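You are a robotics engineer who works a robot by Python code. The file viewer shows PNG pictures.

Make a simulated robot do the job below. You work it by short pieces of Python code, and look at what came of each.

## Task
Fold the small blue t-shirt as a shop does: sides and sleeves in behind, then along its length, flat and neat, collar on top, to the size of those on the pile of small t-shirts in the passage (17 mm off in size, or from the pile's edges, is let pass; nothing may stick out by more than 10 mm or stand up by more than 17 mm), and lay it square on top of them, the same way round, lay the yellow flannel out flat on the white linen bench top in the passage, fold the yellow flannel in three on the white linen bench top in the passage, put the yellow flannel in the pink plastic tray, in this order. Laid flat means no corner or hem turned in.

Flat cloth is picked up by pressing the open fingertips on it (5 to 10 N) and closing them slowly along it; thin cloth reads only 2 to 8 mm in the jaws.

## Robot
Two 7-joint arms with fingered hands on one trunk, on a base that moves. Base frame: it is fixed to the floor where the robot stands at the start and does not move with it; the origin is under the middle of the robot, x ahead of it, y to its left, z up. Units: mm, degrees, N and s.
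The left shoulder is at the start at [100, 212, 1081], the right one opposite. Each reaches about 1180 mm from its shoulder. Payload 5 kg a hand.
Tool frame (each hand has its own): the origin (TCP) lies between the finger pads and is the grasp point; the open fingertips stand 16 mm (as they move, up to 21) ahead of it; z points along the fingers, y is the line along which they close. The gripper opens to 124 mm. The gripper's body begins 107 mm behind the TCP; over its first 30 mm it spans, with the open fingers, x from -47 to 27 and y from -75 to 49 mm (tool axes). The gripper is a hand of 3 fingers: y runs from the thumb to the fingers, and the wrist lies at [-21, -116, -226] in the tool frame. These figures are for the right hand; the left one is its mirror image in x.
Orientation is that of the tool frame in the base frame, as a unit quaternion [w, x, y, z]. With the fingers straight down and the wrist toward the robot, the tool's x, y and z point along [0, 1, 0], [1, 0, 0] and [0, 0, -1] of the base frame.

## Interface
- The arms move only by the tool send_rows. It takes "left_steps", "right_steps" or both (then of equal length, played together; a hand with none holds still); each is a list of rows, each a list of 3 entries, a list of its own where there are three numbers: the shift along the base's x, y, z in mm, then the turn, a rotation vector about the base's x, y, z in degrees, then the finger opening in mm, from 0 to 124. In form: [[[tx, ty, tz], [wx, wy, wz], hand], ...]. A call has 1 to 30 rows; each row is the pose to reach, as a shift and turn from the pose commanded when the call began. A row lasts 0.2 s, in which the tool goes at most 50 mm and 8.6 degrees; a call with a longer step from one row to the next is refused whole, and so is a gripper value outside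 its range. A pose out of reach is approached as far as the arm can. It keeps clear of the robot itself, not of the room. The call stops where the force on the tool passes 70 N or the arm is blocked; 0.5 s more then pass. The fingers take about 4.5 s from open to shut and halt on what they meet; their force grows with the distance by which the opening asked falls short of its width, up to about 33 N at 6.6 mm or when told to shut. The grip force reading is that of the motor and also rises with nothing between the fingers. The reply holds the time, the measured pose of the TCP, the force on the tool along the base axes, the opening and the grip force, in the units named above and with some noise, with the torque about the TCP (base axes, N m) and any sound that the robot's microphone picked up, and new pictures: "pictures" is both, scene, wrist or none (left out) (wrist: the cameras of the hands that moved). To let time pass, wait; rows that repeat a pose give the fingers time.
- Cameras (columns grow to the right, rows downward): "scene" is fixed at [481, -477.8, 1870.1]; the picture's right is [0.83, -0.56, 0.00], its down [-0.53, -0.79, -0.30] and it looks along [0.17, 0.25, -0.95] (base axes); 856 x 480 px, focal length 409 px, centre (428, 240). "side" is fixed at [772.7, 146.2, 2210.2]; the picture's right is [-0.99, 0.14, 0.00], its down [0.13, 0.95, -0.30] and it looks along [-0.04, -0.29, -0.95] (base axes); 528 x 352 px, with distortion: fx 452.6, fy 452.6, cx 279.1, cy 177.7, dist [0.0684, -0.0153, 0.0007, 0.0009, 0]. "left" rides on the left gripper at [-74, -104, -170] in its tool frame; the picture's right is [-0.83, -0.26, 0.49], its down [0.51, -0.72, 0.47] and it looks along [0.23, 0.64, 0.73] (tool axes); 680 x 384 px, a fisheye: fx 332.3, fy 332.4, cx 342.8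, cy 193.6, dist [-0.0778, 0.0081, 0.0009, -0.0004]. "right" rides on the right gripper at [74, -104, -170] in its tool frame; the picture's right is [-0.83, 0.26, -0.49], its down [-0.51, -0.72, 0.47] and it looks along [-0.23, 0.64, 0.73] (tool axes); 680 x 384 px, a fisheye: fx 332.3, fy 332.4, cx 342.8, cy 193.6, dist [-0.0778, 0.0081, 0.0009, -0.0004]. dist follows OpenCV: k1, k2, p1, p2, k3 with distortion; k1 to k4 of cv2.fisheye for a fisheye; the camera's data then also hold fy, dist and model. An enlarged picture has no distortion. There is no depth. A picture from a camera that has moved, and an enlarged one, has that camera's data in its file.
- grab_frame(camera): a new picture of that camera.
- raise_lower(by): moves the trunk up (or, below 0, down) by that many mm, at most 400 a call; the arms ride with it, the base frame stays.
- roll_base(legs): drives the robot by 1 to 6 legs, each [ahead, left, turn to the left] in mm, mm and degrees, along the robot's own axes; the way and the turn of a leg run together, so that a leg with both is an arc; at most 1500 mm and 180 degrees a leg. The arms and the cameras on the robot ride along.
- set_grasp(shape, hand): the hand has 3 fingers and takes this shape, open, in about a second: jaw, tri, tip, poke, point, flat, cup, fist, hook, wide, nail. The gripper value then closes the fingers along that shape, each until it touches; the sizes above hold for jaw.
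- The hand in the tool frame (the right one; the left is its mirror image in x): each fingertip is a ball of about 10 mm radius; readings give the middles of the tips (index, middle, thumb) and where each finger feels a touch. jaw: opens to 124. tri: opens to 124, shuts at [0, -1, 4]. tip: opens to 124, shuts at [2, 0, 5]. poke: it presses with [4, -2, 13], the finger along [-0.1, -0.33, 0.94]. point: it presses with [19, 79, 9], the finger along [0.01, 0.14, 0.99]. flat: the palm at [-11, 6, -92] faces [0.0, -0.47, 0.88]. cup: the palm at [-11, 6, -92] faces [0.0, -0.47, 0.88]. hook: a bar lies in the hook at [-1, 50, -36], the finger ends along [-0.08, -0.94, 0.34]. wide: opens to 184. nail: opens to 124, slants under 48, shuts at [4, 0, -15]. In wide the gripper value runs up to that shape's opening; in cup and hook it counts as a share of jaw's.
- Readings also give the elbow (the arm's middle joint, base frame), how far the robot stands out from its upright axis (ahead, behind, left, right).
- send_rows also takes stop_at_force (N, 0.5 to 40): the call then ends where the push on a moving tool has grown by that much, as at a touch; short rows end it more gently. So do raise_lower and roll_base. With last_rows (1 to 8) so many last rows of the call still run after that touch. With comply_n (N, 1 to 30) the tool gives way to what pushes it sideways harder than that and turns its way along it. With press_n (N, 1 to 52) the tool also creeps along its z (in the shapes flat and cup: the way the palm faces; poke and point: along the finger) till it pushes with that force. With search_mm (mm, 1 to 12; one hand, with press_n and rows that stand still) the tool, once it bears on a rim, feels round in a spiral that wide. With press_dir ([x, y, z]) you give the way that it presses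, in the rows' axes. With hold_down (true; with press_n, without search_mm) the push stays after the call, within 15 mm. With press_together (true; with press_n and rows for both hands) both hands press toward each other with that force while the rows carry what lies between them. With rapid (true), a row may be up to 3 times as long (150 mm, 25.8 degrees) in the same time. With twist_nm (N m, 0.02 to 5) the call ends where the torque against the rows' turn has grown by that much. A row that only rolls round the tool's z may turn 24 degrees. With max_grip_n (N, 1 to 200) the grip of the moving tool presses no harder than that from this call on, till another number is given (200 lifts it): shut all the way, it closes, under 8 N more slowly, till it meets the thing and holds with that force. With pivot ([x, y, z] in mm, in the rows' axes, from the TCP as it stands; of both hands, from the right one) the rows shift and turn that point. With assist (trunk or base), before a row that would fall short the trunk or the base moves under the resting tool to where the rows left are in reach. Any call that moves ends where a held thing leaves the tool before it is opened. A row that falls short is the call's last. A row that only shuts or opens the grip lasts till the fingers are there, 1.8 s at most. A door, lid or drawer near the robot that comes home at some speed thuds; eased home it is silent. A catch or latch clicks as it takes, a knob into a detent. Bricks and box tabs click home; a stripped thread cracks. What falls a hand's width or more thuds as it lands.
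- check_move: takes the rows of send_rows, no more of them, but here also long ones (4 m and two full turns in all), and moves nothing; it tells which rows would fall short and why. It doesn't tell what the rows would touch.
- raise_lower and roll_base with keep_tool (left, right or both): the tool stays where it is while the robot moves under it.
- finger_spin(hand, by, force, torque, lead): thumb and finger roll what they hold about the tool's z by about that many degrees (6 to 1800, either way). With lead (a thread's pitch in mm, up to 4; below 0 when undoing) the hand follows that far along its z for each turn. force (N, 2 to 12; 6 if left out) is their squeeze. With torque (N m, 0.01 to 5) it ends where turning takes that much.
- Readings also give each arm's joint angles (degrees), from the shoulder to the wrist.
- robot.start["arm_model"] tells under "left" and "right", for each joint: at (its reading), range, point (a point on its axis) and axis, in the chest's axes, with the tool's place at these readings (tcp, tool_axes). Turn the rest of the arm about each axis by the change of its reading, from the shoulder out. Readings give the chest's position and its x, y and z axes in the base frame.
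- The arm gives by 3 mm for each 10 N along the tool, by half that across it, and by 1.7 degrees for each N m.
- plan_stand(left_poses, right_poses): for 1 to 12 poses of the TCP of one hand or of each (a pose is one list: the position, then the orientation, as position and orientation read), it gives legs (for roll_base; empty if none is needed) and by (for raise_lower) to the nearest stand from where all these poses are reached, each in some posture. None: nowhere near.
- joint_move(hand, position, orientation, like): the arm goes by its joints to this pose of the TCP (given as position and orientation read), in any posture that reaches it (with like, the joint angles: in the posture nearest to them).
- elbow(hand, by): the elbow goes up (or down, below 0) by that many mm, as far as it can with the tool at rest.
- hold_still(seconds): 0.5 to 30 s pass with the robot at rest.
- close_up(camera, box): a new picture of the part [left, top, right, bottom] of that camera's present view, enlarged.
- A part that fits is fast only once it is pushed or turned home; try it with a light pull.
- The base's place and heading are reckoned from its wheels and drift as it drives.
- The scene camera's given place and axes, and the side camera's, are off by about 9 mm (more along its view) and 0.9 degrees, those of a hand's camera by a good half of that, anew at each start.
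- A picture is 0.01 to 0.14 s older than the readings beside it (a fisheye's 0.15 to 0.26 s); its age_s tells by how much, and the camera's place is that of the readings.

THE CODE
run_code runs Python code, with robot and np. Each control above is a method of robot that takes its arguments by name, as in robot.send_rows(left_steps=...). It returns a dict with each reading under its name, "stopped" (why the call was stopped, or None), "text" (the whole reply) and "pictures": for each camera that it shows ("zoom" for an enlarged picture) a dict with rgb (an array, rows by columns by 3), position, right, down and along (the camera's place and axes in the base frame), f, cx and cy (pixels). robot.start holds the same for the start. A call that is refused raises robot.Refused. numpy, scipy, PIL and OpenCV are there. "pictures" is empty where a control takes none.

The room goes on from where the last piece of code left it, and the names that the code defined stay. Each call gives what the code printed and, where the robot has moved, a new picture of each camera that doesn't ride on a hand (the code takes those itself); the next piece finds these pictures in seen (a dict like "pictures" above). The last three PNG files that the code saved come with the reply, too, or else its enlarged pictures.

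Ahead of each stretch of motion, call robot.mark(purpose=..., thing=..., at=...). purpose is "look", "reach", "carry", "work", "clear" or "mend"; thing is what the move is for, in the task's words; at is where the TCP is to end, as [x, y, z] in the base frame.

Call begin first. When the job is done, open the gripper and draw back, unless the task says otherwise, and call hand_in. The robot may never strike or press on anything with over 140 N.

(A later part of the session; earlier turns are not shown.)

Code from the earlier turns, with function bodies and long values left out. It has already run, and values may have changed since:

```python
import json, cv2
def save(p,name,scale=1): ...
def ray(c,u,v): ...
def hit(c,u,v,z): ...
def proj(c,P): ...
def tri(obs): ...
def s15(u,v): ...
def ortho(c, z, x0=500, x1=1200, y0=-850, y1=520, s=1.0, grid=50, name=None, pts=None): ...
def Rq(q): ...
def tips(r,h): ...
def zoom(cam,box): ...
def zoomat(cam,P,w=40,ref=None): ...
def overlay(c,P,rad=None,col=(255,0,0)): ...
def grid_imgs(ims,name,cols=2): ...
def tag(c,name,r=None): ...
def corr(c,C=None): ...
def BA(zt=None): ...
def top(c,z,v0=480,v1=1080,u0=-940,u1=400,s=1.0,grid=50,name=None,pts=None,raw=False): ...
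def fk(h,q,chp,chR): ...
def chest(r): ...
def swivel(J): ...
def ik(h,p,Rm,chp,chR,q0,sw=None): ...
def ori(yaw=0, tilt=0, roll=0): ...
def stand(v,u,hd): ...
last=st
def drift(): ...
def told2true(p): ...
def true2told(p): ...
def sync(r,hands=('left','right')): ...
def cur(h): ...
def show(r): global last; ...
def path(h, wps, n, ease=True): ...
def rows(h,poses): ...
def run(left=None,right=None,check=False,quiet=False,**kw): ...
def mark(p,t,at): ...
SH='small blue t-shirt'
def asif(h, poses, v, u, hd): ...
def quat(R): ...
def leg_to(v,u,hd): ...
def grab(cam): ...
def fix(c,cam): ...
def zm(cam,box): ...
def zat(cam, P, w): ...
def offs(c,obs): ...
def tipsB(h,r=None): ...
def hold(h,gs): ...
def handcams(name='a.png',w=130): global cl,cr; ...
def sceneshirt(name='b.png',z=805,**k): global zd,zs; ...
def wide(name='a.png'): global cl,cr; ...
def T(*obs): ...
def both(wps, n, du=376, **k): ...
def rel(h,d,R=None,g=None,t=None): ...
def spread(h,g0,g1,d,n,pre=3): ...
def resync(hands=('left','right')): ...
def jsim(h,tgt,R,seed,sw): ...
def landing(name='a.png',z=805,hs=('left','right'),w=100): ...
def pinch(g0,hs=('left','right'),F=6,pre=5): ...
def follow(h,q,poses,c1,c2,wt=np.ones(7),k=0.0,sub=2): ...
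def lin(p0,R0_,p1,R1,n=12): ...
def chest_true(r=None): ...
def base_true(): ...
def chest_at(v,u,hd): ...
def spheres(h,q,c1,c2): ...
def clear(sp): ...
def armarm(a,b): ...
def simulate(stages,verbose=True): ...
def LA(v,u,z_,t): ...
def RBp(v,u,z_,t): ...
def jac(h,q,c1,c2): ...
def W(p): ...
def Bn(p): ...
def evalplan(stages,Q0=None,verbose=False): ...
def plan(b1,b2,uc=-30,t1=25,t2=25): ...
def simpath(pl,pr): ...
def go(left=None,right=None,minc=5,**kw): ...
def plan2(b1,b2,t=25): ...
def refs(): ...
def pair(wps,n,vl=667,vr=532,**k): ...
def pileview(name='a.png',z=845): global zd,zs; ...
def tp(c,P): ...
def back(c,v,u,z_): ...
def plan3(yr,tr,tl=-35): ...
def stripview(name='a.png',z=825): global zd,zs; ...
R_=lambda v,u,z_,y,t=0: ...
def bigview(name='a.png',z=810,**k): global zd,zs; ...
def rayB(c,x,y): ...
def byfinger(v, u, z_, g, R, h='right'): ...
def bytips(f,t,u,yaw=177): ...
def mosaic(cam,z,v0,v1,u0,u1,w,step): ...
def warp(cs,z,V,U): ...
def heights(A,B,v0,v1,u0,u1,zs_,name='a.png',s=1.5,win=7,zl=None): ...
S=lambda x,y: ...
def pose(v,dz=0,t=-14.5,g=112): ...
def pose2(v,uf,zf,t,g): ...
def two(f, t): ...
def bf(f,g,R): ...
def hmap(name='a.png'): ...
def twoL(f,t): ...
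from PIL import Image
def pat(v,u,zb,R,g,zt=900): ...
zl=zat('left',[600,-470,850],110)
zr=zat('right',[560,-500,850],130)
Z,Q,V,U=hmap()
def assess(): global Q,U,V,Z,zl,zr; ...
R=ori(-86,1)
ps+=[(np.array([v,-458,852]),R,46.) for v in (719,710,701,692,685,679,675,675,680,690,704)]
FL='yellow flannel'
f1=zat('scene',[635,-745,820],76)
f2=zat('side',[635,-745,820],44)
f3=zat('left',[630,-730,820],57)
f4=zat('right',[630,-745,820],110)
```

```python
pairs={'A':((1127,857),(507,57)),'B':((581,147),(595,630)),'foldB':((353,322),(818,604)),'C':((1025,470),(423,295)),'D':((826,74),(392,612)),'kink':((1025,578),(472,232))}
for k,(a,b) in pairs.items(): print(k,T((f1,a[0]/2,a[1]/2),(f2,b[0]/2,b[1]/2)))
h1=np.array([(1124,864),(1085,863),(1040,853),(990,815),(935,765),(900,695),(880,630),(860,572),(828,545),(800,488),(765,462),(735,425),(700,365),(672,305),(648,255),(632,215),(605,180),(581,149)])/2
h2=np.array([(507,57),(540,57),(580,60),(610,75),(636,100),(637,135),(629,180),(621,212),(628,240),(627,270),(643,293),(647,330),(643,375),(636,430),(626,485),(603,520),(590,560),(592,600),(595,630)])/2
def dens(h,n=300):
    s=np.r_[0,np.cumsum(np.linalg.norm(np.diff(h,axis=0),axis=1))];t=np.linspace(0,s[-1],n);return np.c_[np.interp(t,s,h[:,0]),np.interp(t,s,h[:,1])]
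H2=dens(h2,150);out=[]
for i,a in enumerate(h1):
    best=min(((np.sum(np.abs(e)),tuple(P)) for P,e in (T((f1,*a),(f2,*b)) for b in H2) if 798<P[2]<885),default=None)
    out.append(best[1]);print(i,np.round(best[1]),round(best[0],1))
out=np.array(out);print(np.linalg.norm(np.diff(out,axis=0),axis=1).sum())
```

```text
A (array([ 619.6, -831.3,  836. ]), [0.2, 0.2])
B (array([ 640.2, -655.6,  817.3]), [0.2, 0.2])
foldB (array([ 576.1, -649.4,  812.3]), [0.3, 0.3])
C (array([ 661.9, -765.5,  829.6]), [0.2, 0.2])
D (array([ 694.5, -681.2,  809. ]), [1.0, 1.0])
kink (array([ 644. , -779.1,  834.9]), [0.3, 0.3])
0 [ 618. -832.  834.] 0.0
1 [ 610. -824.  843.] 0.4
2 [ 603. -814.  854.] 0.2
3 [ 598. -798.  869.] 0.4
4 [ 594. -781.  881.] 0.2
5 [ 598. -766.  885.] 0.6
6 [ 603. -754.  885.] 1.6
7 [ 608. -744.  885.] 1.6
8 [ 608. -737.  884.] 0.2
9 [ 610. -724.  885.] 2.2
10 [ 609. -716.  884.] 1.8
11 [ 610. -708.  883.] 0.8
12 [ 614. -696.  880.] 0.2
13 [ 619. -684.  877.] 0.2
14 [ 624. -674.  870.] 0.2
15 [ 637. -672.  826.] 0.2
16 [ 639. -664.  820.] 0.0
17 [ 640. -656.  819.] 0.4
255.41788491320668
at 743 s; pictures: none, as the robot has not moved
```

```python
print(base_true())
def RR(v,u,z,yaw,tilt=0,roll=0): return (np.array([v,u,z],float),ori(yaw,tilt,roll))
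res=[]
for base in ([68,-291,-32.6],[68,-291,-15],[60,-350,-15],[40,-400,0],[30,-440,10],[80,-250,-45],[120,-300,-20],[150,-350,0]):
  for yaw in (20,0,-20):
    for tilt in (0,20):
      for roll in (0,-20,20):
        w,E,Qq=evalplan([dict(name='b',base=base,right=RR(480,-600,980,55,tilt/2,roll/2),n=8),dict(name='a',right=RR(603,-808,900,yaw,tilt,roll),n=8),dict(name='c',right=RR(603,-808,850,yaw,tilt,roll),n=2)])
        res.append((w[0] if E<3 else -999,base,yaw,tilt,roll,w[1],E,Qq['right'].round().astype(int)))
res.sort(key=lambda x:-x[0])
for x in res[:25]: print(x)
```

```text
(array([  67.91326725, -290.60328307,    0.        ]), np.float64(-32.6))
(68, [68, -291, -32.6], 0, 20, -20, 'b right barrel/Rwall', 0, array([115,  49, -87, 127,  26, -61,  49]))
(65, [68, -291, -32.6], -20, 20, 0, 'b right barrel/Rwall', 0, array([118,  50, -89, 126,  30, -61,  71]))
(65, [68, -291, -15], 0, 20, -20, 'b right barrel/Rwall', 0, array([115,  75, -88, 136,  24, -60,  55]))
(59, [68, -291, -32.6], -20, 20, -20, 'a right barrel/Rwall', 0, array([120,  41, -92, 127,  22, -84,  67]))
(59, [68, -291, -15], -20, 20, 0, 'b right barrel/Rwall', 0, array([116,  76, -89, 135,  28, -61,  74]))
(56, [120, -300, -20], -20, 20, 0, 'b right barrel/Rwall', 0, array([115,  74, -88, 139,  28, -62,  74]))
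(53, [80, -250, -45], 0, 20, -20, 'a left elbow/bench', 0, array([116,  37, -87, 118,  30, -54,  42]))
(53, [80, -250, -45], -20, 20, 0, 'a left elbow/bench', 0, array([120,  37, -91, 117,  34, -54,  65]))
(53, [80, -250, -45], -20, 20, -20, 'a left elbow/bench', 0, array([120,  30, -92, 118,  23, -76,  62]))
(42, [60, -350, -15], -20, 20, 0, 'a right barrel/Rwall', 0, array([117,  69, -90, 138,  26, -69,  80]))
(41, [80, -250, -45], -20, 0, -20, 'c right barrel/Rwall', 0, array([ 134,   24, -101,  108,   53,  -74,   54]))
(39, [68, -291, -32.6], 20, 20, -20, 'a right wrist/Rwall', 0, array([114,  55, -84, 123,  44, -39,  23]))
(39, [68, -291, -15], 20, 20, -20, 'a right wrist/Rwall', 0, array([114,  81, -87, 131,  40, -36,  30]))
(39, [80, -250, -45], 20, 20, -20, 'a right wrist/Rwall', 0, array([116,  41, -86, 113,  54, -35,  11]))
(37, [80, -250, -45], 0, 0, -20, 'c right barrel/Rwall', 0, array([131,  29, -97, 110,  56, -61,  33]))
(34, [80, -250, -45], 20, 0, -20, 'a right barrel/Rwall', 0, array([128,  33, -94, 108,  68, -51,   5]))
(26, [68, -291, -32.6], 0, 20, 0, 'a right wrist/Rwall', 0, array([118,  55, -88, 121,  48, -40,  44]))
(26, [68, -291, -15], 0, 20, 0, 'a right wrist/Rwall', 0, array([116,  80, -88, 130,  45, -38,  48]))
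(26, [60, -350, -15], 0, 20, 0, 'a right wrist/Rwall', 0, array([116,  76, -88, 134,  38, -45,  57]))
(26, [80, -250, -45], 0, 20, 0, 'a right wrist/Rwall', 0, array([121,  40, -91, 111,  57, -35,  34]))
(26, [120, -300, -20], 0, 20, 0, 'a right wrist/Rwall', 0, array([116,  79, -88, 134,  44, -38,  48]))
(25, [68, -291, -32.6], -20, 20, 20, 'a right wrist/Rwall', 0, array([117,  57, -89, 122,  41, -37,  71]))
(25, [68, -291, -15], -20, 20, 20, 'a right wrist/Rwall', 0, array([115,  83, -90, 130,  37, -34,  76]))
(25, [80, -250, -45], -20, 0, 0, 'c right barrel/Rwall', 0, array([ 135,   30, -101,  106,   65,  -56,   54]))
(25, [80, -250, -45], -20, 20, 20, 'a right wrist/Rwall', 0, array([122,  42, -95, 112,  49, -30,  63]))
at 743 s; pictures: none, as the robot has not moved
```

```python
Rg=ori(0,25,-10); G=np.array([608,-810,848.]); zt=Bn(W(G)+Rg.apply([0,0,1]))-G; print(zt)
pre=G-70*zt
ps=path('right',[([470,-630,960],ori(58,8,-8),42),([540,-745,965],ori(18,20,-12),38),(pre,Rg,36)],24)
print([round(np.degrees((ps[i+1][1]*ps[i][1].inv()).magnitude()),1) for i in range(23)])
simpath([cur('left')]*len(ps),ps+[])
mark('reach',FL,G)
r=go(right=ps)
g1=zat('right',G,110); Image.fromarray(g1['rgb']).save('a.png'); g2=grab('right'); Image.fromarray(g2['rgb']).save('b.png')
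```

```text
[ 0.41619774 -0.17364818 -0.89253894]
[np.float64(3.1), np.float64(3.5), np.float64(4.0), np.float64(4.4), np.float64(4.8), np.float64(5.1), np.float64(5.4), np.float64(5.7), np.float64(5.8), np.float64(6.0), np.float64(6.0), np.float64(6.0), np.float64(6.0), np.float64(5.8), np.float64(5.7), np.float64(5.4), np.float64(5.1), np.float64(4.8), np.float64(4.4), np.float64(4.0), np.float64(3.5), np.float64(3.1), np.float64(2.6)]
left [  5  83  44 109 130 -86 -67] err 0 (115, 'wrist/back') elb [ 591.  172. 1042.]
right [117  56 -81 130  36 -52  49] err 0 (68, 'barrel/Rwall') elb [  -8. -995. 1039.]
arm-arm (329, 'upper/knuck')
sim right [117  56 -81 130  36 -52  49] err 0 (68, 'barrel/Rwall')
sim arm-arm (329, 'upper/knuck')
t 748.7 stopped None
  left [ 769.8 -265.2  934.7] F [-0.2  0.2  0.1] w 47.9 g 0.0 elb [ 592.  171. 1043.] sw 78 [  5  83  44 109 130 -86 -67]
  right [ 579.  -797.7  911. ] F [-0.2  0.9 -1. ] w 37.2 g 0.0 elb [  -7. -994. 1034.] sw -84 [116  56 -80 130  37 -52  48]
   {"right joints allow a turn about the tool's z of": [120.0, -220.0]}
at 749 s; pictures: scene, side, a.png, b.png
```

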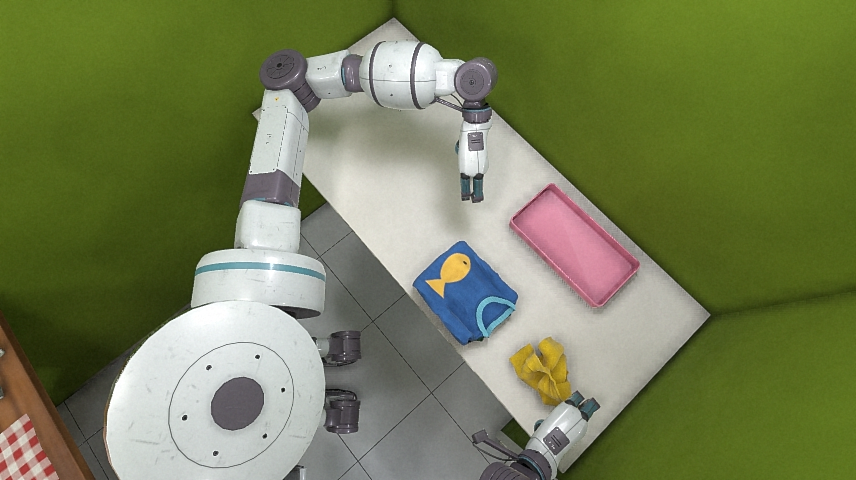

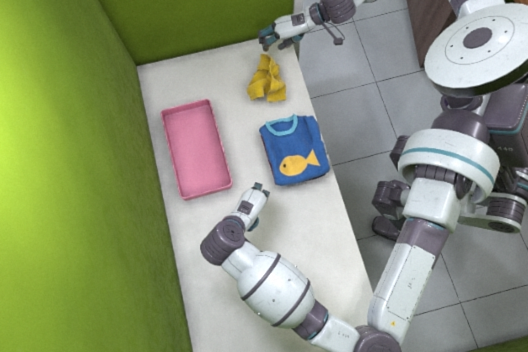

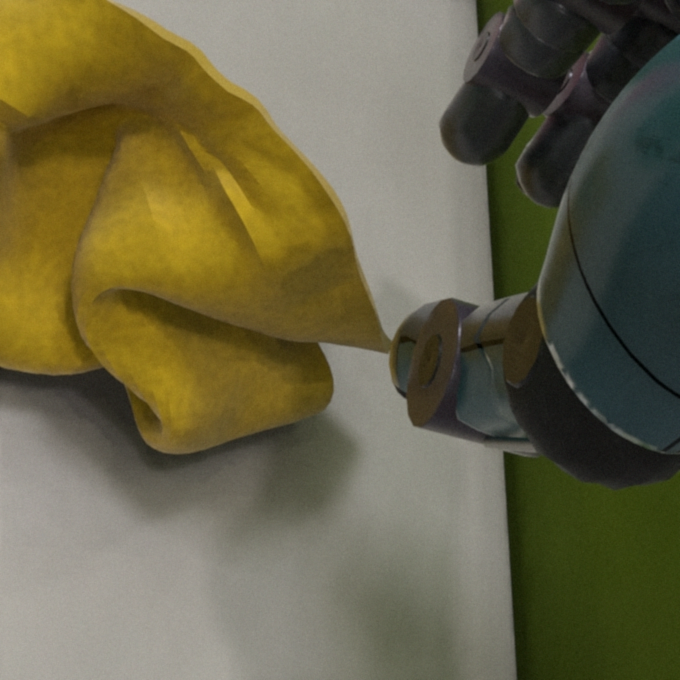

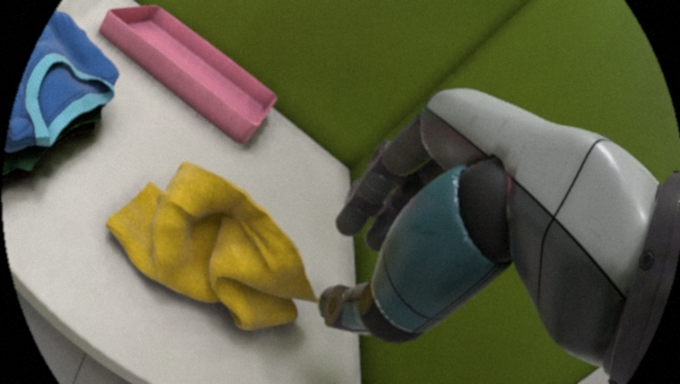

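```python
print(T((f1,1127/2,857/2),(f2,507/2,57/2),(g1,392,353)))
print(T((f1,1127/2,857/2),(g1,392,353)))
from PIL import ImageDraw
im=Image.fromarray(g1['rgb']);d=ImageDraw.Draw(im)
def dot(P,col):
    x,y=proj(corr(g1),W(np.array(P,float)))[0]; d.ellipse([x-4,y-4,x+4,y+4],outline=col,width=2)
for P in out[:8]: dot(P,'red')
dot([644,-779,835],'blue')
for t,col in(([9,28,4],'cyan'),([-16,28,5],'cyan'),([0,-28,2],'lime'),([0,0,0],'white')):
    P=Bn(W(G)+Rg.apply(t)); print(P.round()); dot(P,col)
im.save('a.png')
```

```text
(array([ 619.4, -834.5,  830.3]), [2.0, 0.6, 1.4])
(array([ 620.1, -834.7,  829.2]), [1.7, 1.7])
[ 636. -802.  855.]
[ 634. -827.  858.]
[ 583. -810.  834.]
[ 608. -810.  848.]
at 749 s; pictures: a.png
```

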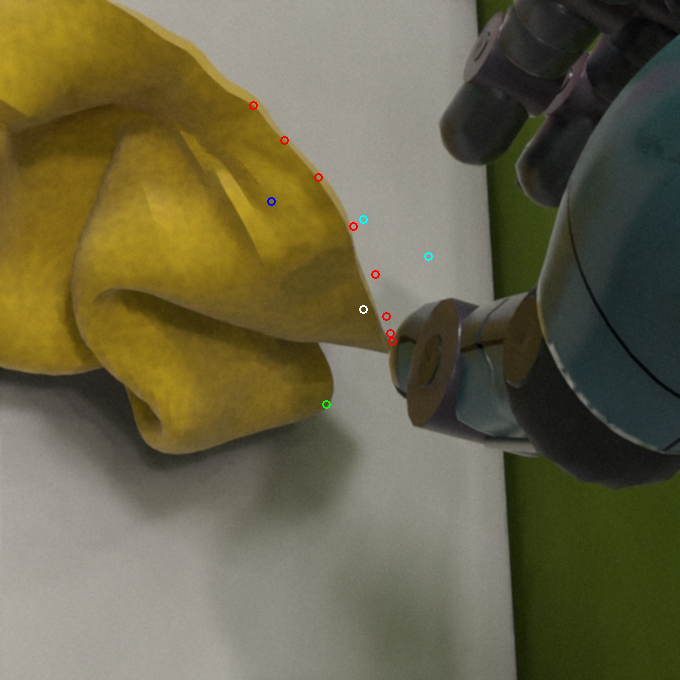

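```python
G=np.array([612,-805,842.])
mark('reach',FL,G)
ps=path('right',[(G,Rg,36)],7)+[(G,Rg,g) for g in (28,20,12,5,0,0)]
r=go(right=ps)
print([k for k in r if 'touch' in k or 'tip' in k], r['text'][-500:])
g1=zat('right',G,110); Image.fromarray(g1['rgb']).save('a.png')
```

```text
sim right [109  52 -82 125  28 -48  50] err 0 (68, 'wrist/Rwall')
sim arm-arm (485, 'knuck/cam')
t 753.3 stopped None
  left [ 769.7 -265.   934.7] F [-0.3  0.3  0.3] w 47.9 g 0.0 elb [ 591.  171. 1042.] sw 78 [  5  83  44 109 130 -86 -67]
  right [ 611.8 -804.2  841.2] F [-0.4  0.8 -1.4] w 3.0 g 33.1 elb [  18. -990.  999.] sw -85 [110  52 -83 125  28 -48  51]
   {'left_mean force': [-0.22, 0.32, 0.21], 'right_mean force': [-0.57, 0.72, -1.39], "right joints allow a turn about the tool's z of": [80.0, -40.0]}
['left_fingertips', 'right_fingertips'] ight_fingertips: [[10.6, 9.9, 3.6], [-15.4, 7.2, 1.8], [1.3, -7.4, 1.8]]
right_joint angles: [110.5, 52.5, -83.1, 124.8, 27.8, -48.2, 50.9]
right_elbow: [148.1, -981.1, 998.9]
right joints allow a turn about the tool's z of: [80.0, -40.0]
trunk travel left (down, up): [-271.0, 292.0]
robot x, y, heading: [109.5, -280.6, -32.6]
stands out: [790.0, 300.0, 780.0, 650.0]
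chest position: [181.0, -326.0, 1094.2]
chest axes: [[0.6786, -0.4338, -0.5927], [0.5386, 0.8426, 0.0], [0.4994, -0.3192, 0.8054]]
at 753 s; pictures: scene, side, a.png
```

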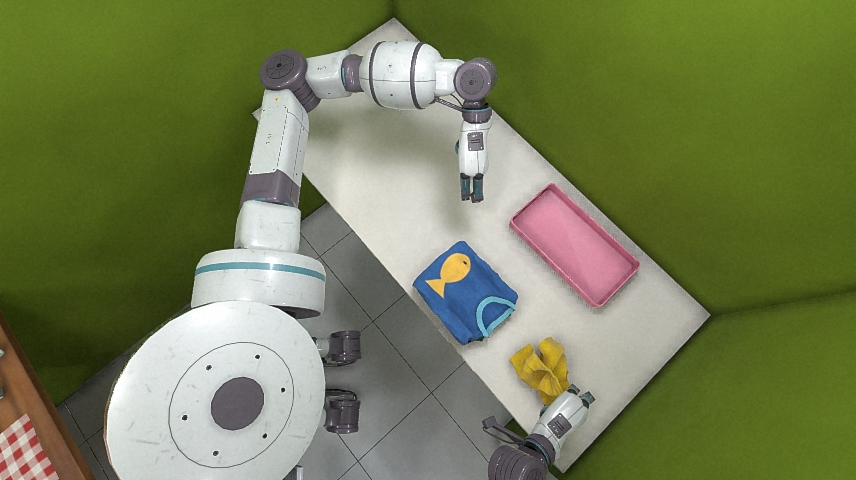

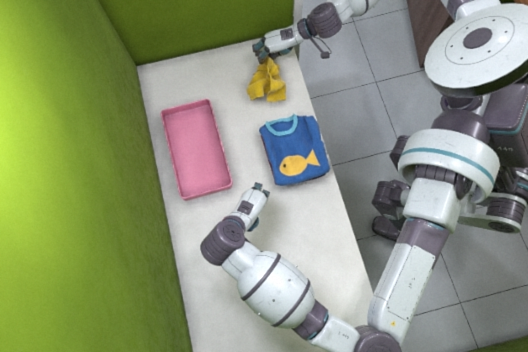

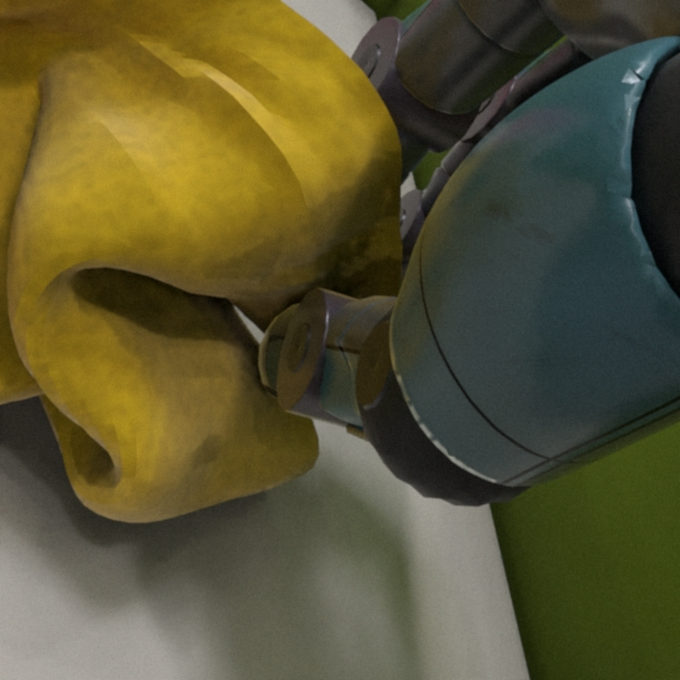

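```python
mark('carry',FL,[650,-730,1250])
ps=path('right',[([618,-790,950],ori(0,28,-10),0),([635,-765,1100],ori(0,35,-10),0),([650,-730,1250],ori(0,42,-10),0)],17)
simpath([cur('left')]*len(ps),ps)
r=go(right=ps)
h1_=zat('side',[650,-730,1080],90);h2_=zat('left',[650,-730,1080],130);h3_=zat('scene',[650,-730,1080],140)
grid_imgs([cv2.resize(h1_['rgb'],None,fx=1.5,fy=1.5),h2_['rgb'],h3_['rgb'],grab('right')['rgb']],'a.png')
```

```text
left [  5  83  44 109 130 -86 -67] err 0 (115, 'wrist/back') elb [ 591.  172. 1042.]
right [138  42 -68 121  50 -61  52] err 0 (70, 'wrist/Rwall') elb [ 103. -980. 1172.]
arm-arm (458, 'knuck/cam')
sim right [138  42 -68 121  50 -61  52] err 0 (70, 'wrist/Rwall')
sim arm-arm (458, 'knuck/cam')
t 757.4 stopped None
  left [ 769.6 -265.1  934.7] F [-0.2  0.4  0.2] w 47.9 g 0.1 elb [ 592.  172. 1044.] sw 78 [  4  83  44 109 130 -86 -67]
  right [ 649.6 -730.4 1250.4] F [-0.6  1.4 -2.3] w 0.6 g 33.3 elb [ 102. -980. 1174.] sw -80 [138  42 -68 121  50 -61  52]
   {"right joints allow a turn about the tool's z of": [120.0, -210.0]}
at 758 s; pictures: scene, side, a.png
```

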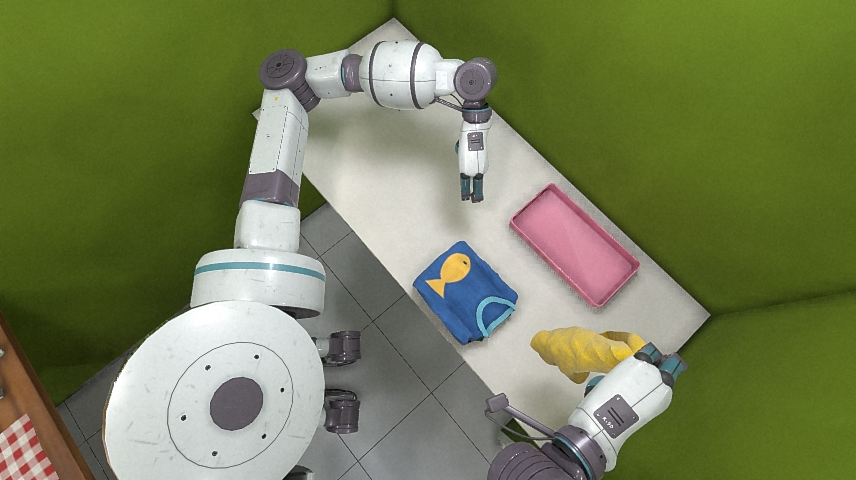

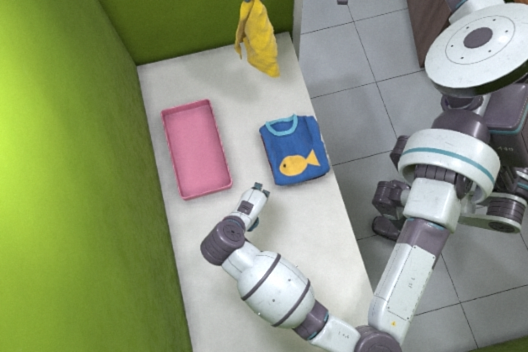

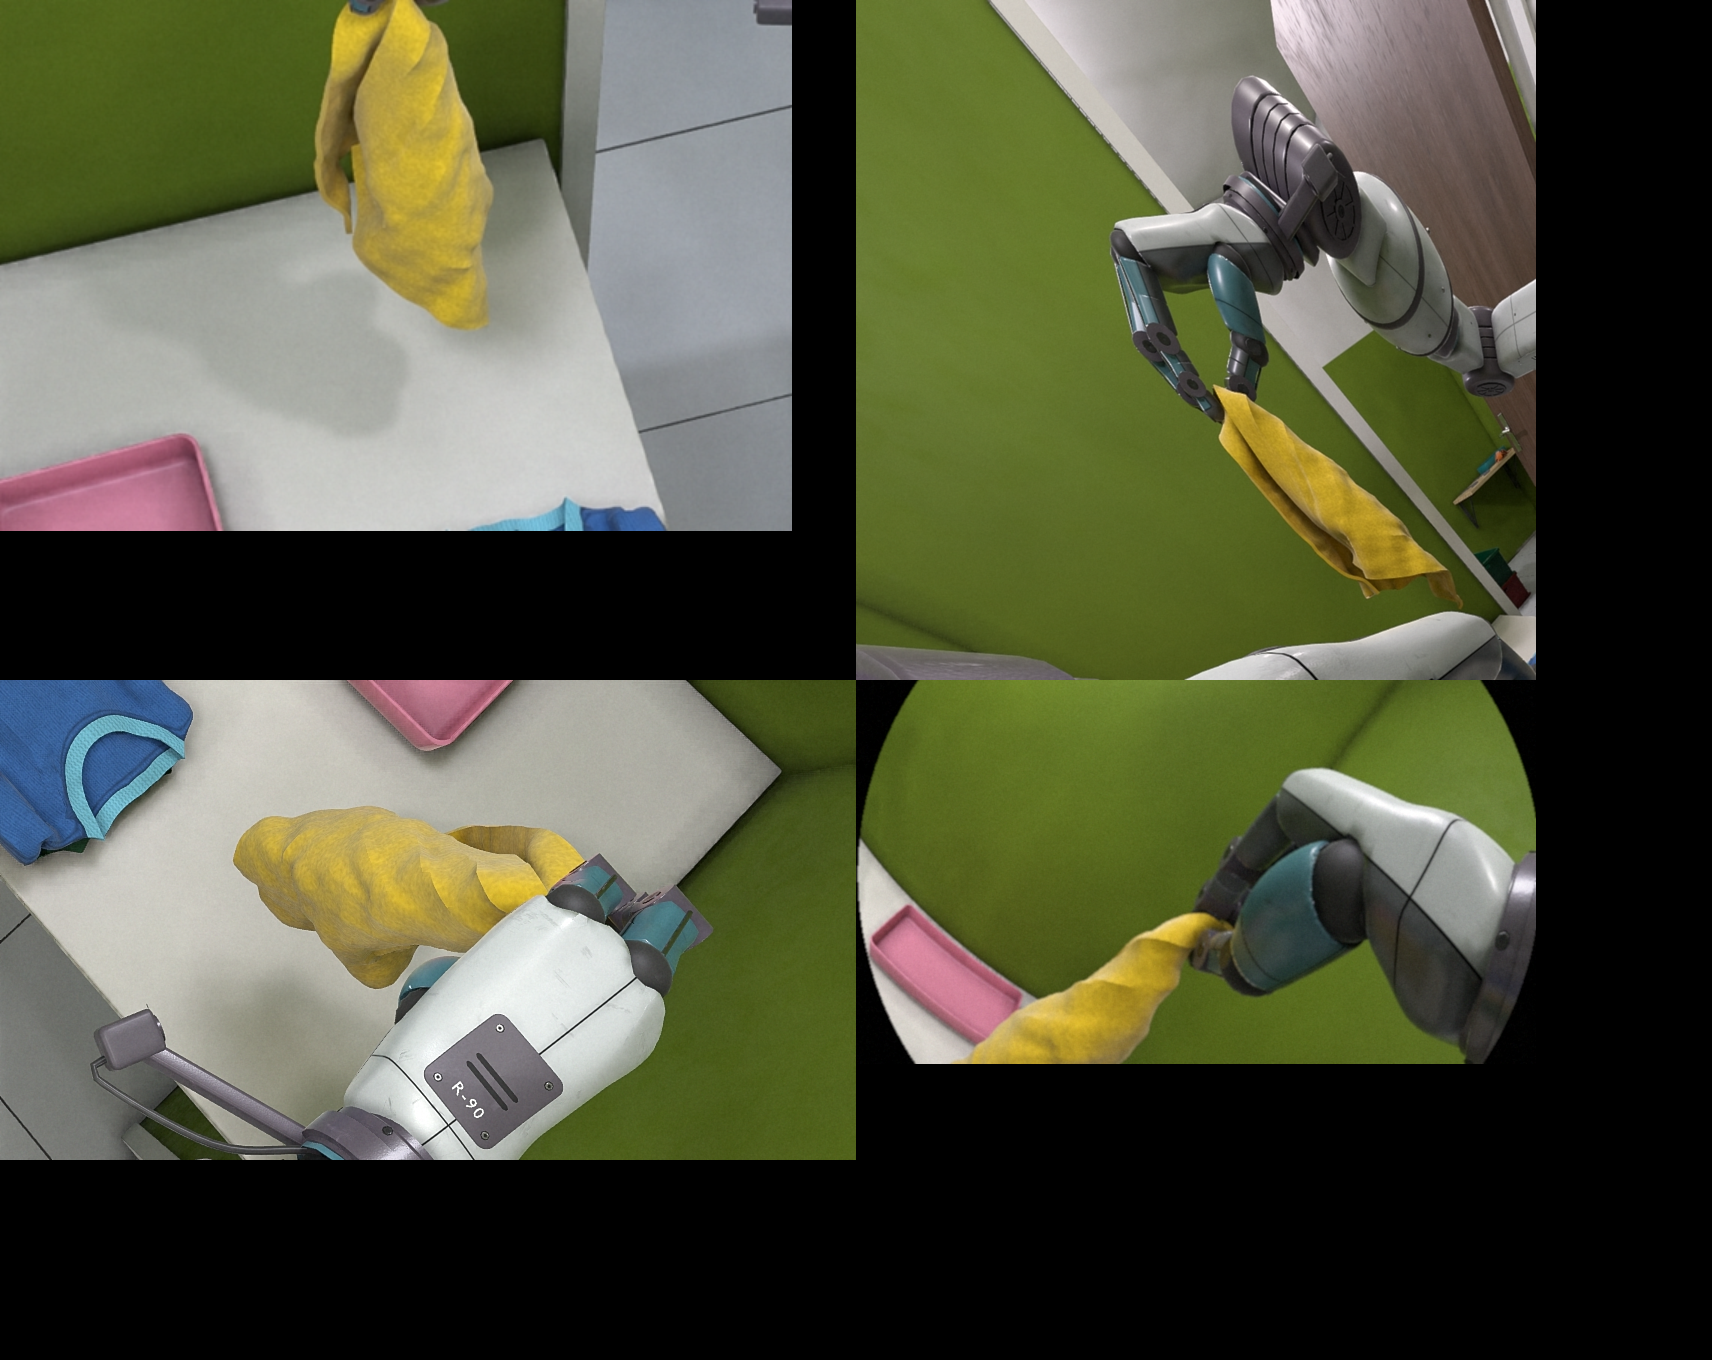

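```python
k1=zat('left',[650,-730,1020],60);k2=zat('side',[650,-730,1020],55)
grid_imgs([k1['rgb'],cv2.resize(k2['rgb'],None,fx=1.92,fy=1.92)],'a.png')
b,hd=base_true();B0=np.array([b[0],b[1],hd])
for B1 in ([8,-440,10],[20,-440,10],[20,-450,5]):
    print(B1)
    for s in np.linspace(0,1,7):
        c1,c2=chest_at(*(B0+(np.array(B1)-B0)*s))
        print('  ',[(clear(spheres(h,last[h+'_joint angles'],c1,c2)),Bn(jac(h,np.array(last[h+'_joint angles']),c1,c2)[0]).round()) for h in('left','right')])
```

```text
[8, -440, 10]
   [((116, 'wrist/back'), array([ 769., -265.,  934.])), ((75, 'barrel/Rwall'), array([ 650., -730., 1249.]))]
   [((87, 'elbow/Lwall'), array([ 751., -204.,  934.])), ((43, 'barrel/Rwall'), array([ 689., -680., 1249.]))]
   [((59, 'elbow/Lwall'), array([ 722., -144.,  934.])), ((3, 'barrel/Rwall'), array([ 720., -624., 1249.]))]
   [((40, 'elbow/Lwall'), array([682., -87., 934.])), ((-8, 'fore0/Rwall'), array([ 739., -564., 1249.]))]
   [((30, 'elbow/Lwall'), array([633., -34., 934.])), ((-15, 'fore0/Rwall'), array([ 749., -500., 1249.]))]
   [((30, 'elbow/Lwall'), array([574.,  13., 934.])), ((-68, 'elbow/Rwall'), array([ 747., -435., 1249.]))]
   [((26, 'barrel/Lwall'), array([507.,  53., 934.])), ((-83, 'elbow/Rwall'), array([ 734., -370., 1249.]))]
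[20, -440, 10]
   [((116, 'wrist/back'), array([ 769., -265.,  934.])), ((75, 'barrel/Rwall'), array([ 650., -730., 1249.]))]
   [((87, 'elbow/Lwall'), array([ 753., -204.,  934.])), ((41, 'barrel/Rwall'), array([ 691., -680., 1249.]))]
   [((59, 'elbow/Lwall'), array([ 726., -144.,  934.])), ((0, 'barrel/Rwall'), array([ 724., -624., 1249.]))]
   [((40, 'elbow/Lwall'), array([688., -87., 934.])), ((-13, 'fore0/Rwall'), array([ 745., -564., 1249.]))]
   [((30, 'elbow/Lwall'), array([641., -34., 934.])), ((-16, 'elbow/Rwall'), array([ 757., -500., 1249.]))]
   [((30, 'elbow/Lwall'), array([584.,  13., 934.])), ((-115, 'elbow/Rwall'), array([ 757., -435., 1249.]))]
   [((26, 'barrel/Lwall'), array([519.,  53., 934.])), ((-83, 'elbow/Rwall'), array([ 746., -370., 1249.]))]
[20, -450, 5]
   [((116, 'wrist/back'), array([ 769., -265.,  934.])), ((75, 'barrel/Rwall'), array([ 650., -730., 1249.]))]
   [((96, 'elbow/Lwall'), array([ 754., -215.,  934.])), ((42, 'barrel/Rwall'), array([ 686., -691., 1249.]))]
   [((74, 'elbow/Lwall'), array([ 731., -167.,  934.])), ((4, 'barrel/Rwall'), array([ 715., -647., 1249.]))]
   [((59, 'elbow/Lwall'), array([ 700., -120.,  934.])), ((-20, 'barrel/Rwall'), array([ 736., -599., 1249.]))]
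   [((52, 'elbow/Lwall'), array([661., -77., 934.])), ((-38, 'fore0/Rwall'), array([ 749., -549., 1249.]))]
   [((52, 'elbow/Lwall'), array([614., -37., 934.])), ((-37, 'elbow/Rwall'), array([ 753., -496., 1249.]))]
   [((60, 'elbow/Lwall'), array([560.,  -2., 934.])), ((-134, 'elbow/Rwall'), array([ 749., -443., 1249.]))]
at 761 s; pictures: none, as the robot has not moved
```

View a.png

```text
The path a.png is not an absolute path, it should start with `/`. Maybe you meant /a.png?
```

```python
grid_imgs([k1['rgb'],cv2.resize(k2['rgb'],None,fx=1.92,fy=1.92)],'b.png')
```

```text
at 761 s; pictures: none, as the robot has not moved
```

```python
k1=zat('left',[650,-730,1020],60);k2=zat('side',[650,-730,1020],55)
print(k1['rgb'].shape,k2['rgb'].shape)
Image.fromarray(k1['rgb']).save('k1.png'); Image.fromarray(k2['rgb']).resize((1056,708),Image.BICUBIC).save('k2.png')
```

```text
(680, 680, 3) (354, 528, 3)
at 764 s; pictures: k1.png, k2.png
```

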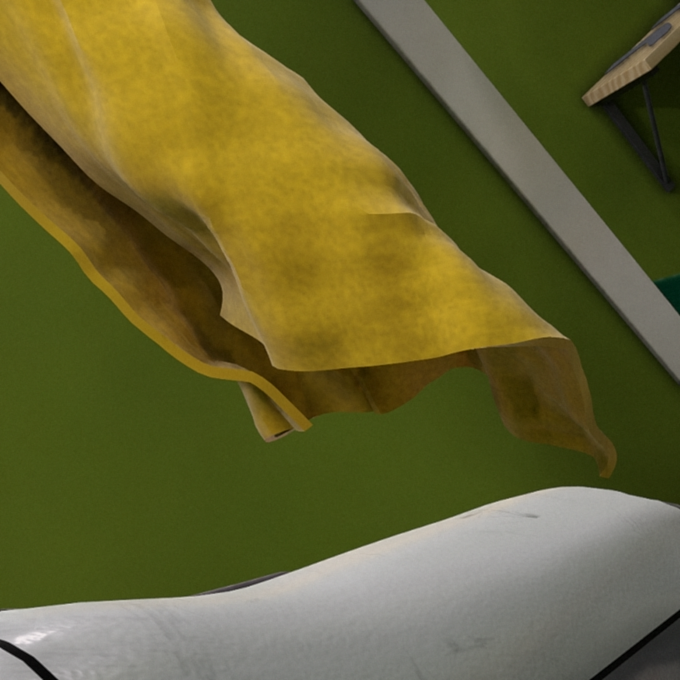

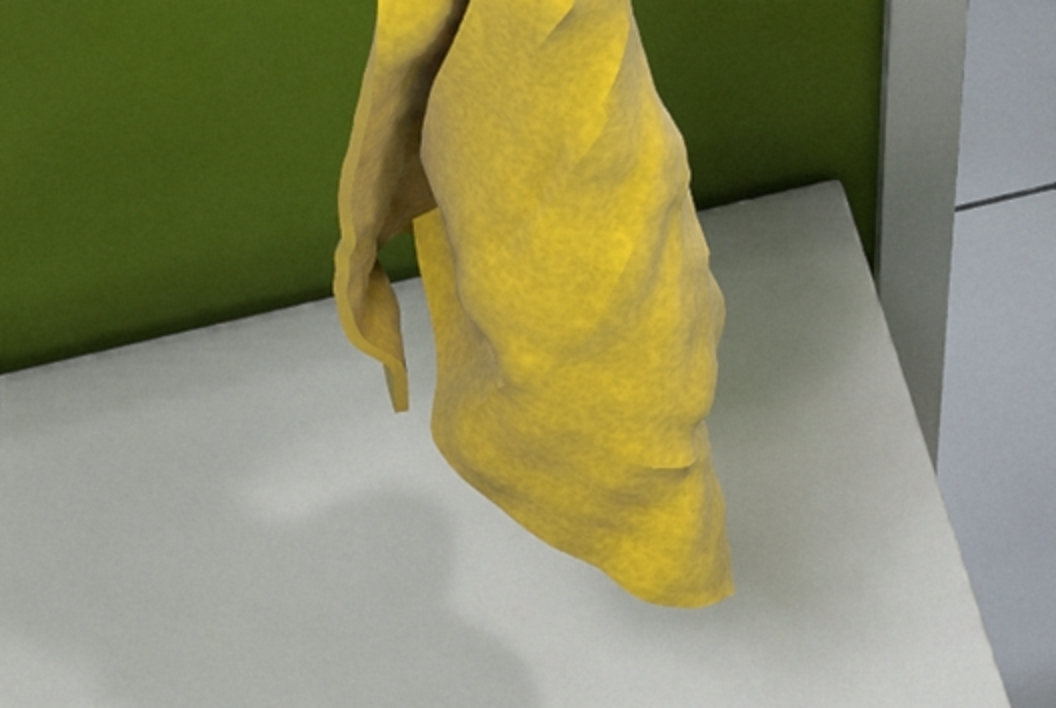

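```python
k3=zat('scene',[660,-730,1020],100);Image.fromarray(k3['rgb']).resize((1284,720),Image.BICUBIC).save('k3.png')
for nm,a,b in(('C',(305,428),(402,410)),('Cbend',(255,378),(395,362)),('hemC',(205,370),(348,335)),('hemC2',(90,272),(345,215)),('B',(222,316),(415,220)),('lowbend',(275,370),(434,440)),('low2',(570,338),(690,607)),('D',(606,476),(715,420))):
    print(nm,T((k1,*a),(k2,b[0]/2,b[1]/2)))
```

```text
C (array([ 695.7, -714. , 1031.5]), [0.3, 0.3])
Cbend (array([ 694.7, -715.7, 1055. ]), [0.6, 0.6])
hemC (array([ 706.1, -720.2, 1067.7]), [1.7, 1.7])
hemC2 (array([ 703.1, -730.4, 1112.4]), [0.9, 0.9])
B (array([ 679.2, -748.8, 1075.7]), [0.0, 0.0])
lowbend (array([ 690.6, -686.7, 1054.2]), [0.3, 0.3])
low2 (array([ 615.6, -639.3,  999.3]), [7.2, 7.2])
D (array([ 594.3, -755.6,  921.8]), [9.6, 9.6])
at 764 s; pictures: k3.png
```

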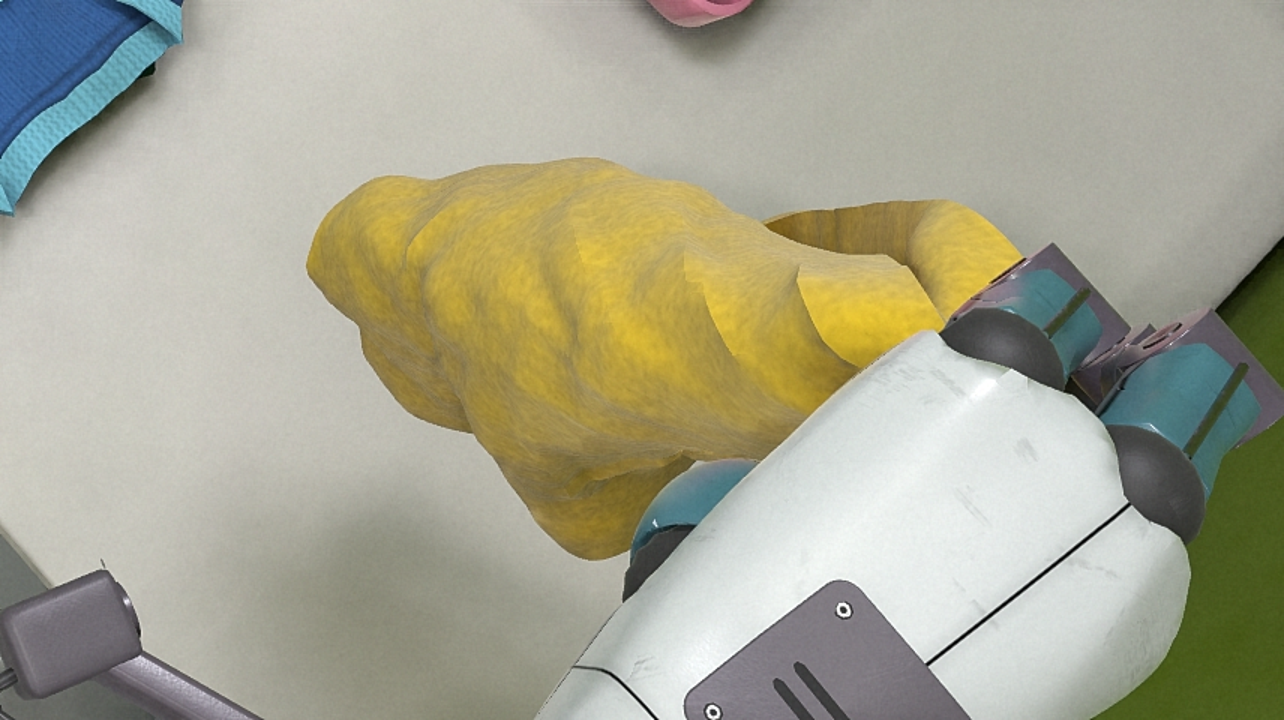

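```python
for base in ([8,-440,10],[20,-420,0],[30,-400,-8]):
  print('=====',base)
  evalplan([dict(name='carry',right=RR(680,-250,1250,0,42,-10),left=RR(720,-30,1000,-50,0,-25),n=14),
          dict(name='base',base=base,n=10),
          dict(name='pre',left=RR(745,-150,1050,0,-25,-60),n=8),
          dict(name='grip',left=RR(726,-234,1036,0,-25,-60),n=3),
          dict(name='spread',left=RR(600,-20,1100,0,20,-10),right=RR(600,-240,1100,0,20,10),n=8),
          dict(name='lay0',left=RR(470,-20,1000,0,10,-10),right=RR(470,-240,1000,0,10,10),n=4),
          dict(name='lay1',left=RR(830,-20,825,0,0,-10),right=RR(830,-240,825,0,0,10),n=8),
          dict(name='tray',left=RR(927,-440,900,0,0,0),right=RR(927,-645,900,0,0,0),n=8),
          ],verbose=True)
```

```text
===== [8, -440, 10]
carry arm-arm (230, 'cam/cam')
     l [  -3   55   85  113  111 -104    0] err 0 (35, 'elbow/bench') elb [424 224 892]
     r [155 -12 -71 111  41 -96  83] err 0 (84, 'barrel/Rwall') elb [ 398 -672 1319]
base arm-arm (218, 'barrel/cam')
     l [-18 118  52  83 149 -71 -38] err 0 (35, 'elbow/Lwall') elb [ 295  194 1214]
     r [ 156    9  -84  110   43 -113   88] err 0 (167, 'elbow/Rwall') elb [ 531 -666 1328]
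pre arm-arm (158, 'barrel/cam')
     l [ -5 119  37  99 156 -44  32] err 0 (94, 'barrel/Lwall') elb [ 264  192 1255]
     r [ 156    9  -84  110   43 -113   88] err 0 (175, 'elbow/Rwall') elb [ 531 -666 1328]
grip arm-arm (99, 'barrel/cam')
     l [ -4 123  36 108 155 -34  38] err 0 (107, 'elbow/Lwall') elb [ 282  175 1278]
     r [ 156    9  -84  110   43 -113   88] err 0 (175, 'elbow/Rwall') elb [ 531 -666 1328]
spread arm-arm (61, 'cam/cam')
     l [ 59 127 -18 130  96 -20  42] err 0 (107, 'elbow/Lwall') elb [  -1  159 1356]
     r [ 139   14  -75  125   52 -108  104] err 0 (135, 'elbow/Rwall') elb [ 581 -706 1198]
lay0 arm-arm (85, 'cam/cam')
     l [ 61 144 -38 142 144  -7  -8] err 11 (138, 'elbow/Lwall') elb [ -48   66 1438]
     r [ 137    8  -79  136   63 -113  125] err 0 (147, 'elbow/Rwall') elb [ 588 -651 1181]
lay1 arm-arm (85, 'cam/cam')
     l [ -8 144   7  96 150  -8  -1] err 0 (78, 'knuck/bench') elb [ 381   71 1334]
     r [123  17 -91  92  51 -74  88] err 0 (78, 'knuck/bench') elb [ 591 -725 1058]
tray arm-arm (28, 'cam/cam')
     l [-49 146  87  95  61 -70  66] err 106 (88, 'knuck/bench') elb [ 501   34 1118]
     r [130  48 -90  91  64 -67  51] err 0 (-119, 'elbow/Rwall') elb [ 480 -960 1106]
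===== [20, -420, 0]
carry arm-arm (230, 'cam/cam')
     l [  -3   55   85  113  111 -104    0] err 0 (35, 'elbow/bench') elb [424 224 892]
     r [155 -12 -71 111  41 -96  83] err 0 (84, 'barrel/Rwall') elb [ 398 -672 1319]
base arm-arm (230, 'cam/cam')
     l [ -8 101  50  91 137 -75 -28] err 0 (44, 'elbow/Lwall') elb [ 302  226 1152]
     r [ 155    1  -80  108   41 -111   86] err 0 (167, 'elbow/Rwall') elb [ 511 -669 1318]
pre arm-arm (180, 'cam/knuck')
     l [ -1  98  45 106 130 -53  52] err 0 (59, 'elbow/Lwall') elb [ 277  236 1139]
     r [ 155    1  -80  108   41 -111   86] err 0 (172, 'elbow/Rwall') elb [ 511 -669 1318]
grip arm-arm (116, 'cam/knuck')
     l [ -2 102  43 115 126 -43  62] err 0 (62, 'elbow/Lwall') elb [ 298  226 1162]
     r [ 155    1  -80  108   41 -111   86] err 0 (172, 'elbow/Rwall') elb [ 511 -669 1318]
spread arm-arm (61, 'cam/cam')
     l [ 19  69  63 135  79 -84  36] err 0 (44, 'elbow/Lwall') elb [178 236 948]
     r [ 137    5  -72  123   50 -107  100] err 0 (130, 'elbow/Rwall') elb [ 558 -711 1180]
lay0 arm-arm (85, 'cam/cam')
     l [-65  48 116 143  99 -48  28] err 29 (68, 'elbow/Lwall') elb [ -90  189 1155]
     r [ 135    0  -77  134   60 -112  121] err 0 (140, 'elbow/Rwall') elb [ 565 -667 1165]
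lay1 arm-arm (85, 'cam/cam')
     l [-65  99  98 103  74 -51  38] err 6 (39, 'elbow/Lwall') elb [ 313  227 1067]
     r [122   6 -89  88  51 -73  84] err 0 (78, 'knuck/bench') elb [ 565 -717 1047]
tray arm-arm (9, 'cam/cam')
     l [-54 146  96  91  56 -80  66] err 0 (70, 'knuck/back') elb [ 589  -38 1082]
     r [128  36 -88  86  65 -67  48] err 0 (-102, 'elbow/Rwall') elb [ 466 -943 1099]
===== [30, -400, -8]
carry arm-arm (230, 'cam/cam')
     l [  -3   55   85  113  111 -104    0] err 0 (35, 'elbow/bench') elb [424 224 892]
     r [155 -12 -71 111  41 -96  83] err 0 (84, 'barrel/Rwall') elb [ 398 -672 1319]
base arm-arm (230, 'cam/cam')
     l [ -3  86  56  97 126 -83 -19] err 0 (53, 'elbow/Lwall') elb [ 322  237 1070]
     r [ 155   -4  -78  108   41 -107   86] err 0 (167, 'elbow/Rwall') elb [ 486 -672 1321]
pre arm-arm (180, 'cam/knuck')
     l [ -5  83  59 111 118 -63  62] err 0 (53, 'elbow/Lwall') elb [ 301  242 1049]
     r [ 155   -4  -78  108   41 -107   86] err 0 (169, 'elbow/Rwall') elb [ 486 -672 1321]
grip arm-arm (116, 'cam/knuck')
     l [ -7  86  57 120 113 -54  72] err 0 (54, 'elbow/Lwall') elb [ 321  237 1070]
     r [ 155   -4  -78  108   41 -107   86] err 0 (169, 'elbow/Rwall') elb [ 486 -672 1321]
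spread arm-arm (61, 'cam/cam')
     l [  3  63  85 138  81 -88  36] err 0 (50, 'elbow/Lwall') elb [203 231 928]
     r [ 137    0  -72  122   50 -104   99] err 0 (121, 'elbow/Rwall') elb [ 532 -720 1183]
lay0 arm-arm (85, 'cam/cam')
     l [-63  34 114 143 106 -47  20] err 47 (65, 'elbow/Lwall') elb [ -96  161 1161]
     r [ 133   -5  -76  134   58 -111  117] err 0 (129, 'elbow/Rwall') elb [ 544 -678 1148]
lay1 arm-arm (85, 'cam/cam')
     l [-65  87  96 109  74 -49  41] err 28 (38, 'elbow/Lwall') elb [ 320  238 1085]
     r [120  -1 -88  86  50 -72  80] err 0 (78, 'knuck/bench') elb [ 542 -708 1036]
tray arm-arm (9, 'cam/cam')
     l [-55 136  97  98  55 -82  69] err 0 (70, 'elbow/Lwall') elb [ 618  -23 1078]
     r [127  27 -86  82  65 -67  44] err 0 (-82, 'elbow/Rwall') elb [ 451 -923 1091]
at 764 s; pictures: none, as the robot has not moved
```

```python
for base in (None,[40,-340,-22]):
  print('=====',base)
  st_=[dict(name='carry',right=RR(690,-280,1230,0,42,-10),left=RR(790,-130,1020,-10,-25,-55),n=14)]
  if base: st_.append(dict(name='base',base=base,n=6))
  st_+=[dict(name='grip',left=RR(736,-264,1016,0,-25,-60),n=3),
          dict(name='spread',left=RR(700,-60,1100,-40,0,-10),right=RR(700,-280,1100,10,20,0),n=8),
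          dict(name='lay0',left=RR(690,-60,1040,-40,0,-10),right=RR(690,-280,1040,10,10,0),n=4),
          dict(name='lay1',left=RR(930,-60,825,-40,0,0),right=RR(930,-280,825,10,0,0),n=8),
          dict(name='near',left=RR(690,-60,825,-70,0,0),right=RR(690,-280,825,50,0,0),n=8),
          dict(name='mid',left=RR(800,-60,825,-90,0,0),right=RR(800,-280,825,70,0,0),n=8),
          dict(name='tray',left=RR(927,-440,900,-90,0,0),right=RR(927,-645,900,30,10,0),n=8),
          ]
  evalplan(st_,verbose=True)
```

```text
===== None
carry arm-arm (228, 'upper/cam')
     l [-13  59  81 114 110 -83  59] err 0 (55, 'elbow/Lwall') elb [429 240 937]
     r [152  -9 -73 114  39 -95  83] err 0 (78, 'elbow/Rwall') elb [ 398 -701 1297]
grip arm-arm (116, 'cam/knuck')
     l [-15  58  77 135  96 -67  89] err 0 (53, 'elbow/Lwall') elb [423 242 939]
     r [152  -9 -73 114  39 -95  83] err 0 (146, 'elbow/Rwall') elb [ 398 -701 1297]
spread arm-arm (102, 'cam/knuck')
     l [ -10   63  102  123  105 -105   14] err 0 (52, 'elbow/Lwall') elb [456 237 961]
     r [138  -5 -74 112  53 -79  71] err 0 (90, 'elbow/Rwall') elb [ 413 -755 1189]
lay0 arm-arm (161, 'cam/cam')
     l [ -10   56   97  127  103 -101   11] err 0 (54, 'elbow/Lwall') elb [412 241 924]
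     r [136  -6 -76 110  60 -81  69] err 0 (92, 'elbow/Rwall') elb [ 422 -747 1168]
lay1 arm-arm (131, 'cam/cam')
     l [-12  64  62 105  81 -68  -9] err 0 (55, 'elbow/Lwall') elb [471 228 951]
     r [122 -22 -89  64  61 -61  42] err 19 (58, 'knuck/tray') elb [ 475 -629 1052]
near arm-arm (126, 'knuck/knuck')
     l [-18  43  74 129  97 -83 -35] err 0 (52, 'elbow/Lwall') elb [305 243 882]
     r [120  -4 -89 102  73 -57  18] err 0 (55, 'thumb/pile') elb [ 415 -768 1032]
mid arm-arm (118, 'knuck/knuck')
     l [-13  59  65 109 106 -87 -56] err 0 (51, 'elbow/Lwall') elb [435 236 930]
     r [117 -14 -84  73  95 -62 -27] err 0 (54, 'thumb/pile') elb [ 451 -691 1016]
tray arm-arm (119, 'knuck/knuck')
     l [-16 111  46  94 126 -51 -41] err 0 (38, 'wrist/back') elb [ 692   32 1185]
     r [120   5 -77  62  92 -53 -18] err 0 (17, 'barrel/Rwall') elb [ 374 -826 1044]
===== [40, -340, -22]
carry arm-arm (228, 'upper/cam')
     l [-13  59  81 114 110 -83  59] err 0 (55, 'elbow/Lwall') elb [429 240 937]
     r [152  -9 -73 114  39 -95  83] err 0 (78, 'elbow/Rwall') elb [ 398 -701 1297]
base arm-arm (230, 'upper/cam')
     l [-12  73  70 106 115 -76  52] err 0 (54, 'elbow/Lwall') elb [ 393  240 1001]
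     r [ 152   -6  -75  111   39 -100   84] err 0 (138, 'elbow/Rwall') elb [ 433 -704 1298]
grip arm-arm (116, 'cam/knuck')
     l [-15  72  69 128 100 -59  84] err 0 (52, 'elbow/Lwall') elb [383 243 999]
     r [ 152   -6  -75  111   39 -100   84] err 0 (138, 'elbow/Rwall') elb [ 433 -704 1298]
spread arm-arm (102, 'cam/knuck')
     l [ -6  73  88 116 105 -97   8] err 0 (52, 'elbow/Lwall') elb [ 396  239 1003]
     r [138  -1 -75 111  51 -84  74] err 0 (78, 'elbow/Rwall') elb [ 453 -763 1187]
lay0 arm-arm (161, 'cam/cam')
     l [ -8  67  84 121 103 -93   6] err 0 (51, 'elbow/Lwall') elb [359 244 968]
     r [135  -2 -77 109  57 -85  72] err 0 (80, 'elbow/Rwall') elb [ 461 -756 1162]
lay1 arm-arm (128, 'cam/cam')
     l [-15  83  52  96  93 -54 -13] err 0 (51, 'elbow/Lwall') elb [ 454  219 1047]
     r [121 -18 -88  59  59 -63  44] err 0 (66, 'knuck/back') elb [ 499 -627 1047]
near arm-arm (126, 'knuck/knuck')
     l [-17  58  65 122 100 -76 -38] err 0 (46, 'elbow/Lwall') elb [288 249 937]
     r [119   2 -88 102  69 -59  24] err 0 (55, 'thumb/pile') elb [ 451 -786 1027]
mid arm-arm (118, 'knuck/knuck')
     l [-12  76  54 100 115 -78 -64] err 0 (46, 'elbow/Lwall') elb [ 417  232 1011]
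     r [117  -7 -83  74  92 -61 -22] err 0 (54, 'thumb/pile') elb [ 477 -717 1015]
tray arm-arm (119, 'knuck/knuck')
     l [-24 125  51  85 137 -51 -52] err 0 (38, 'wrist/back') elb [ 650   -8 1210]
     r [120  15 -77  69  86 -52  -8] err 0 (-11, 'barrel/Rwall') elb [ 389 -882 1042]
at 764 s; pictures: none, as the robot has not moved
```

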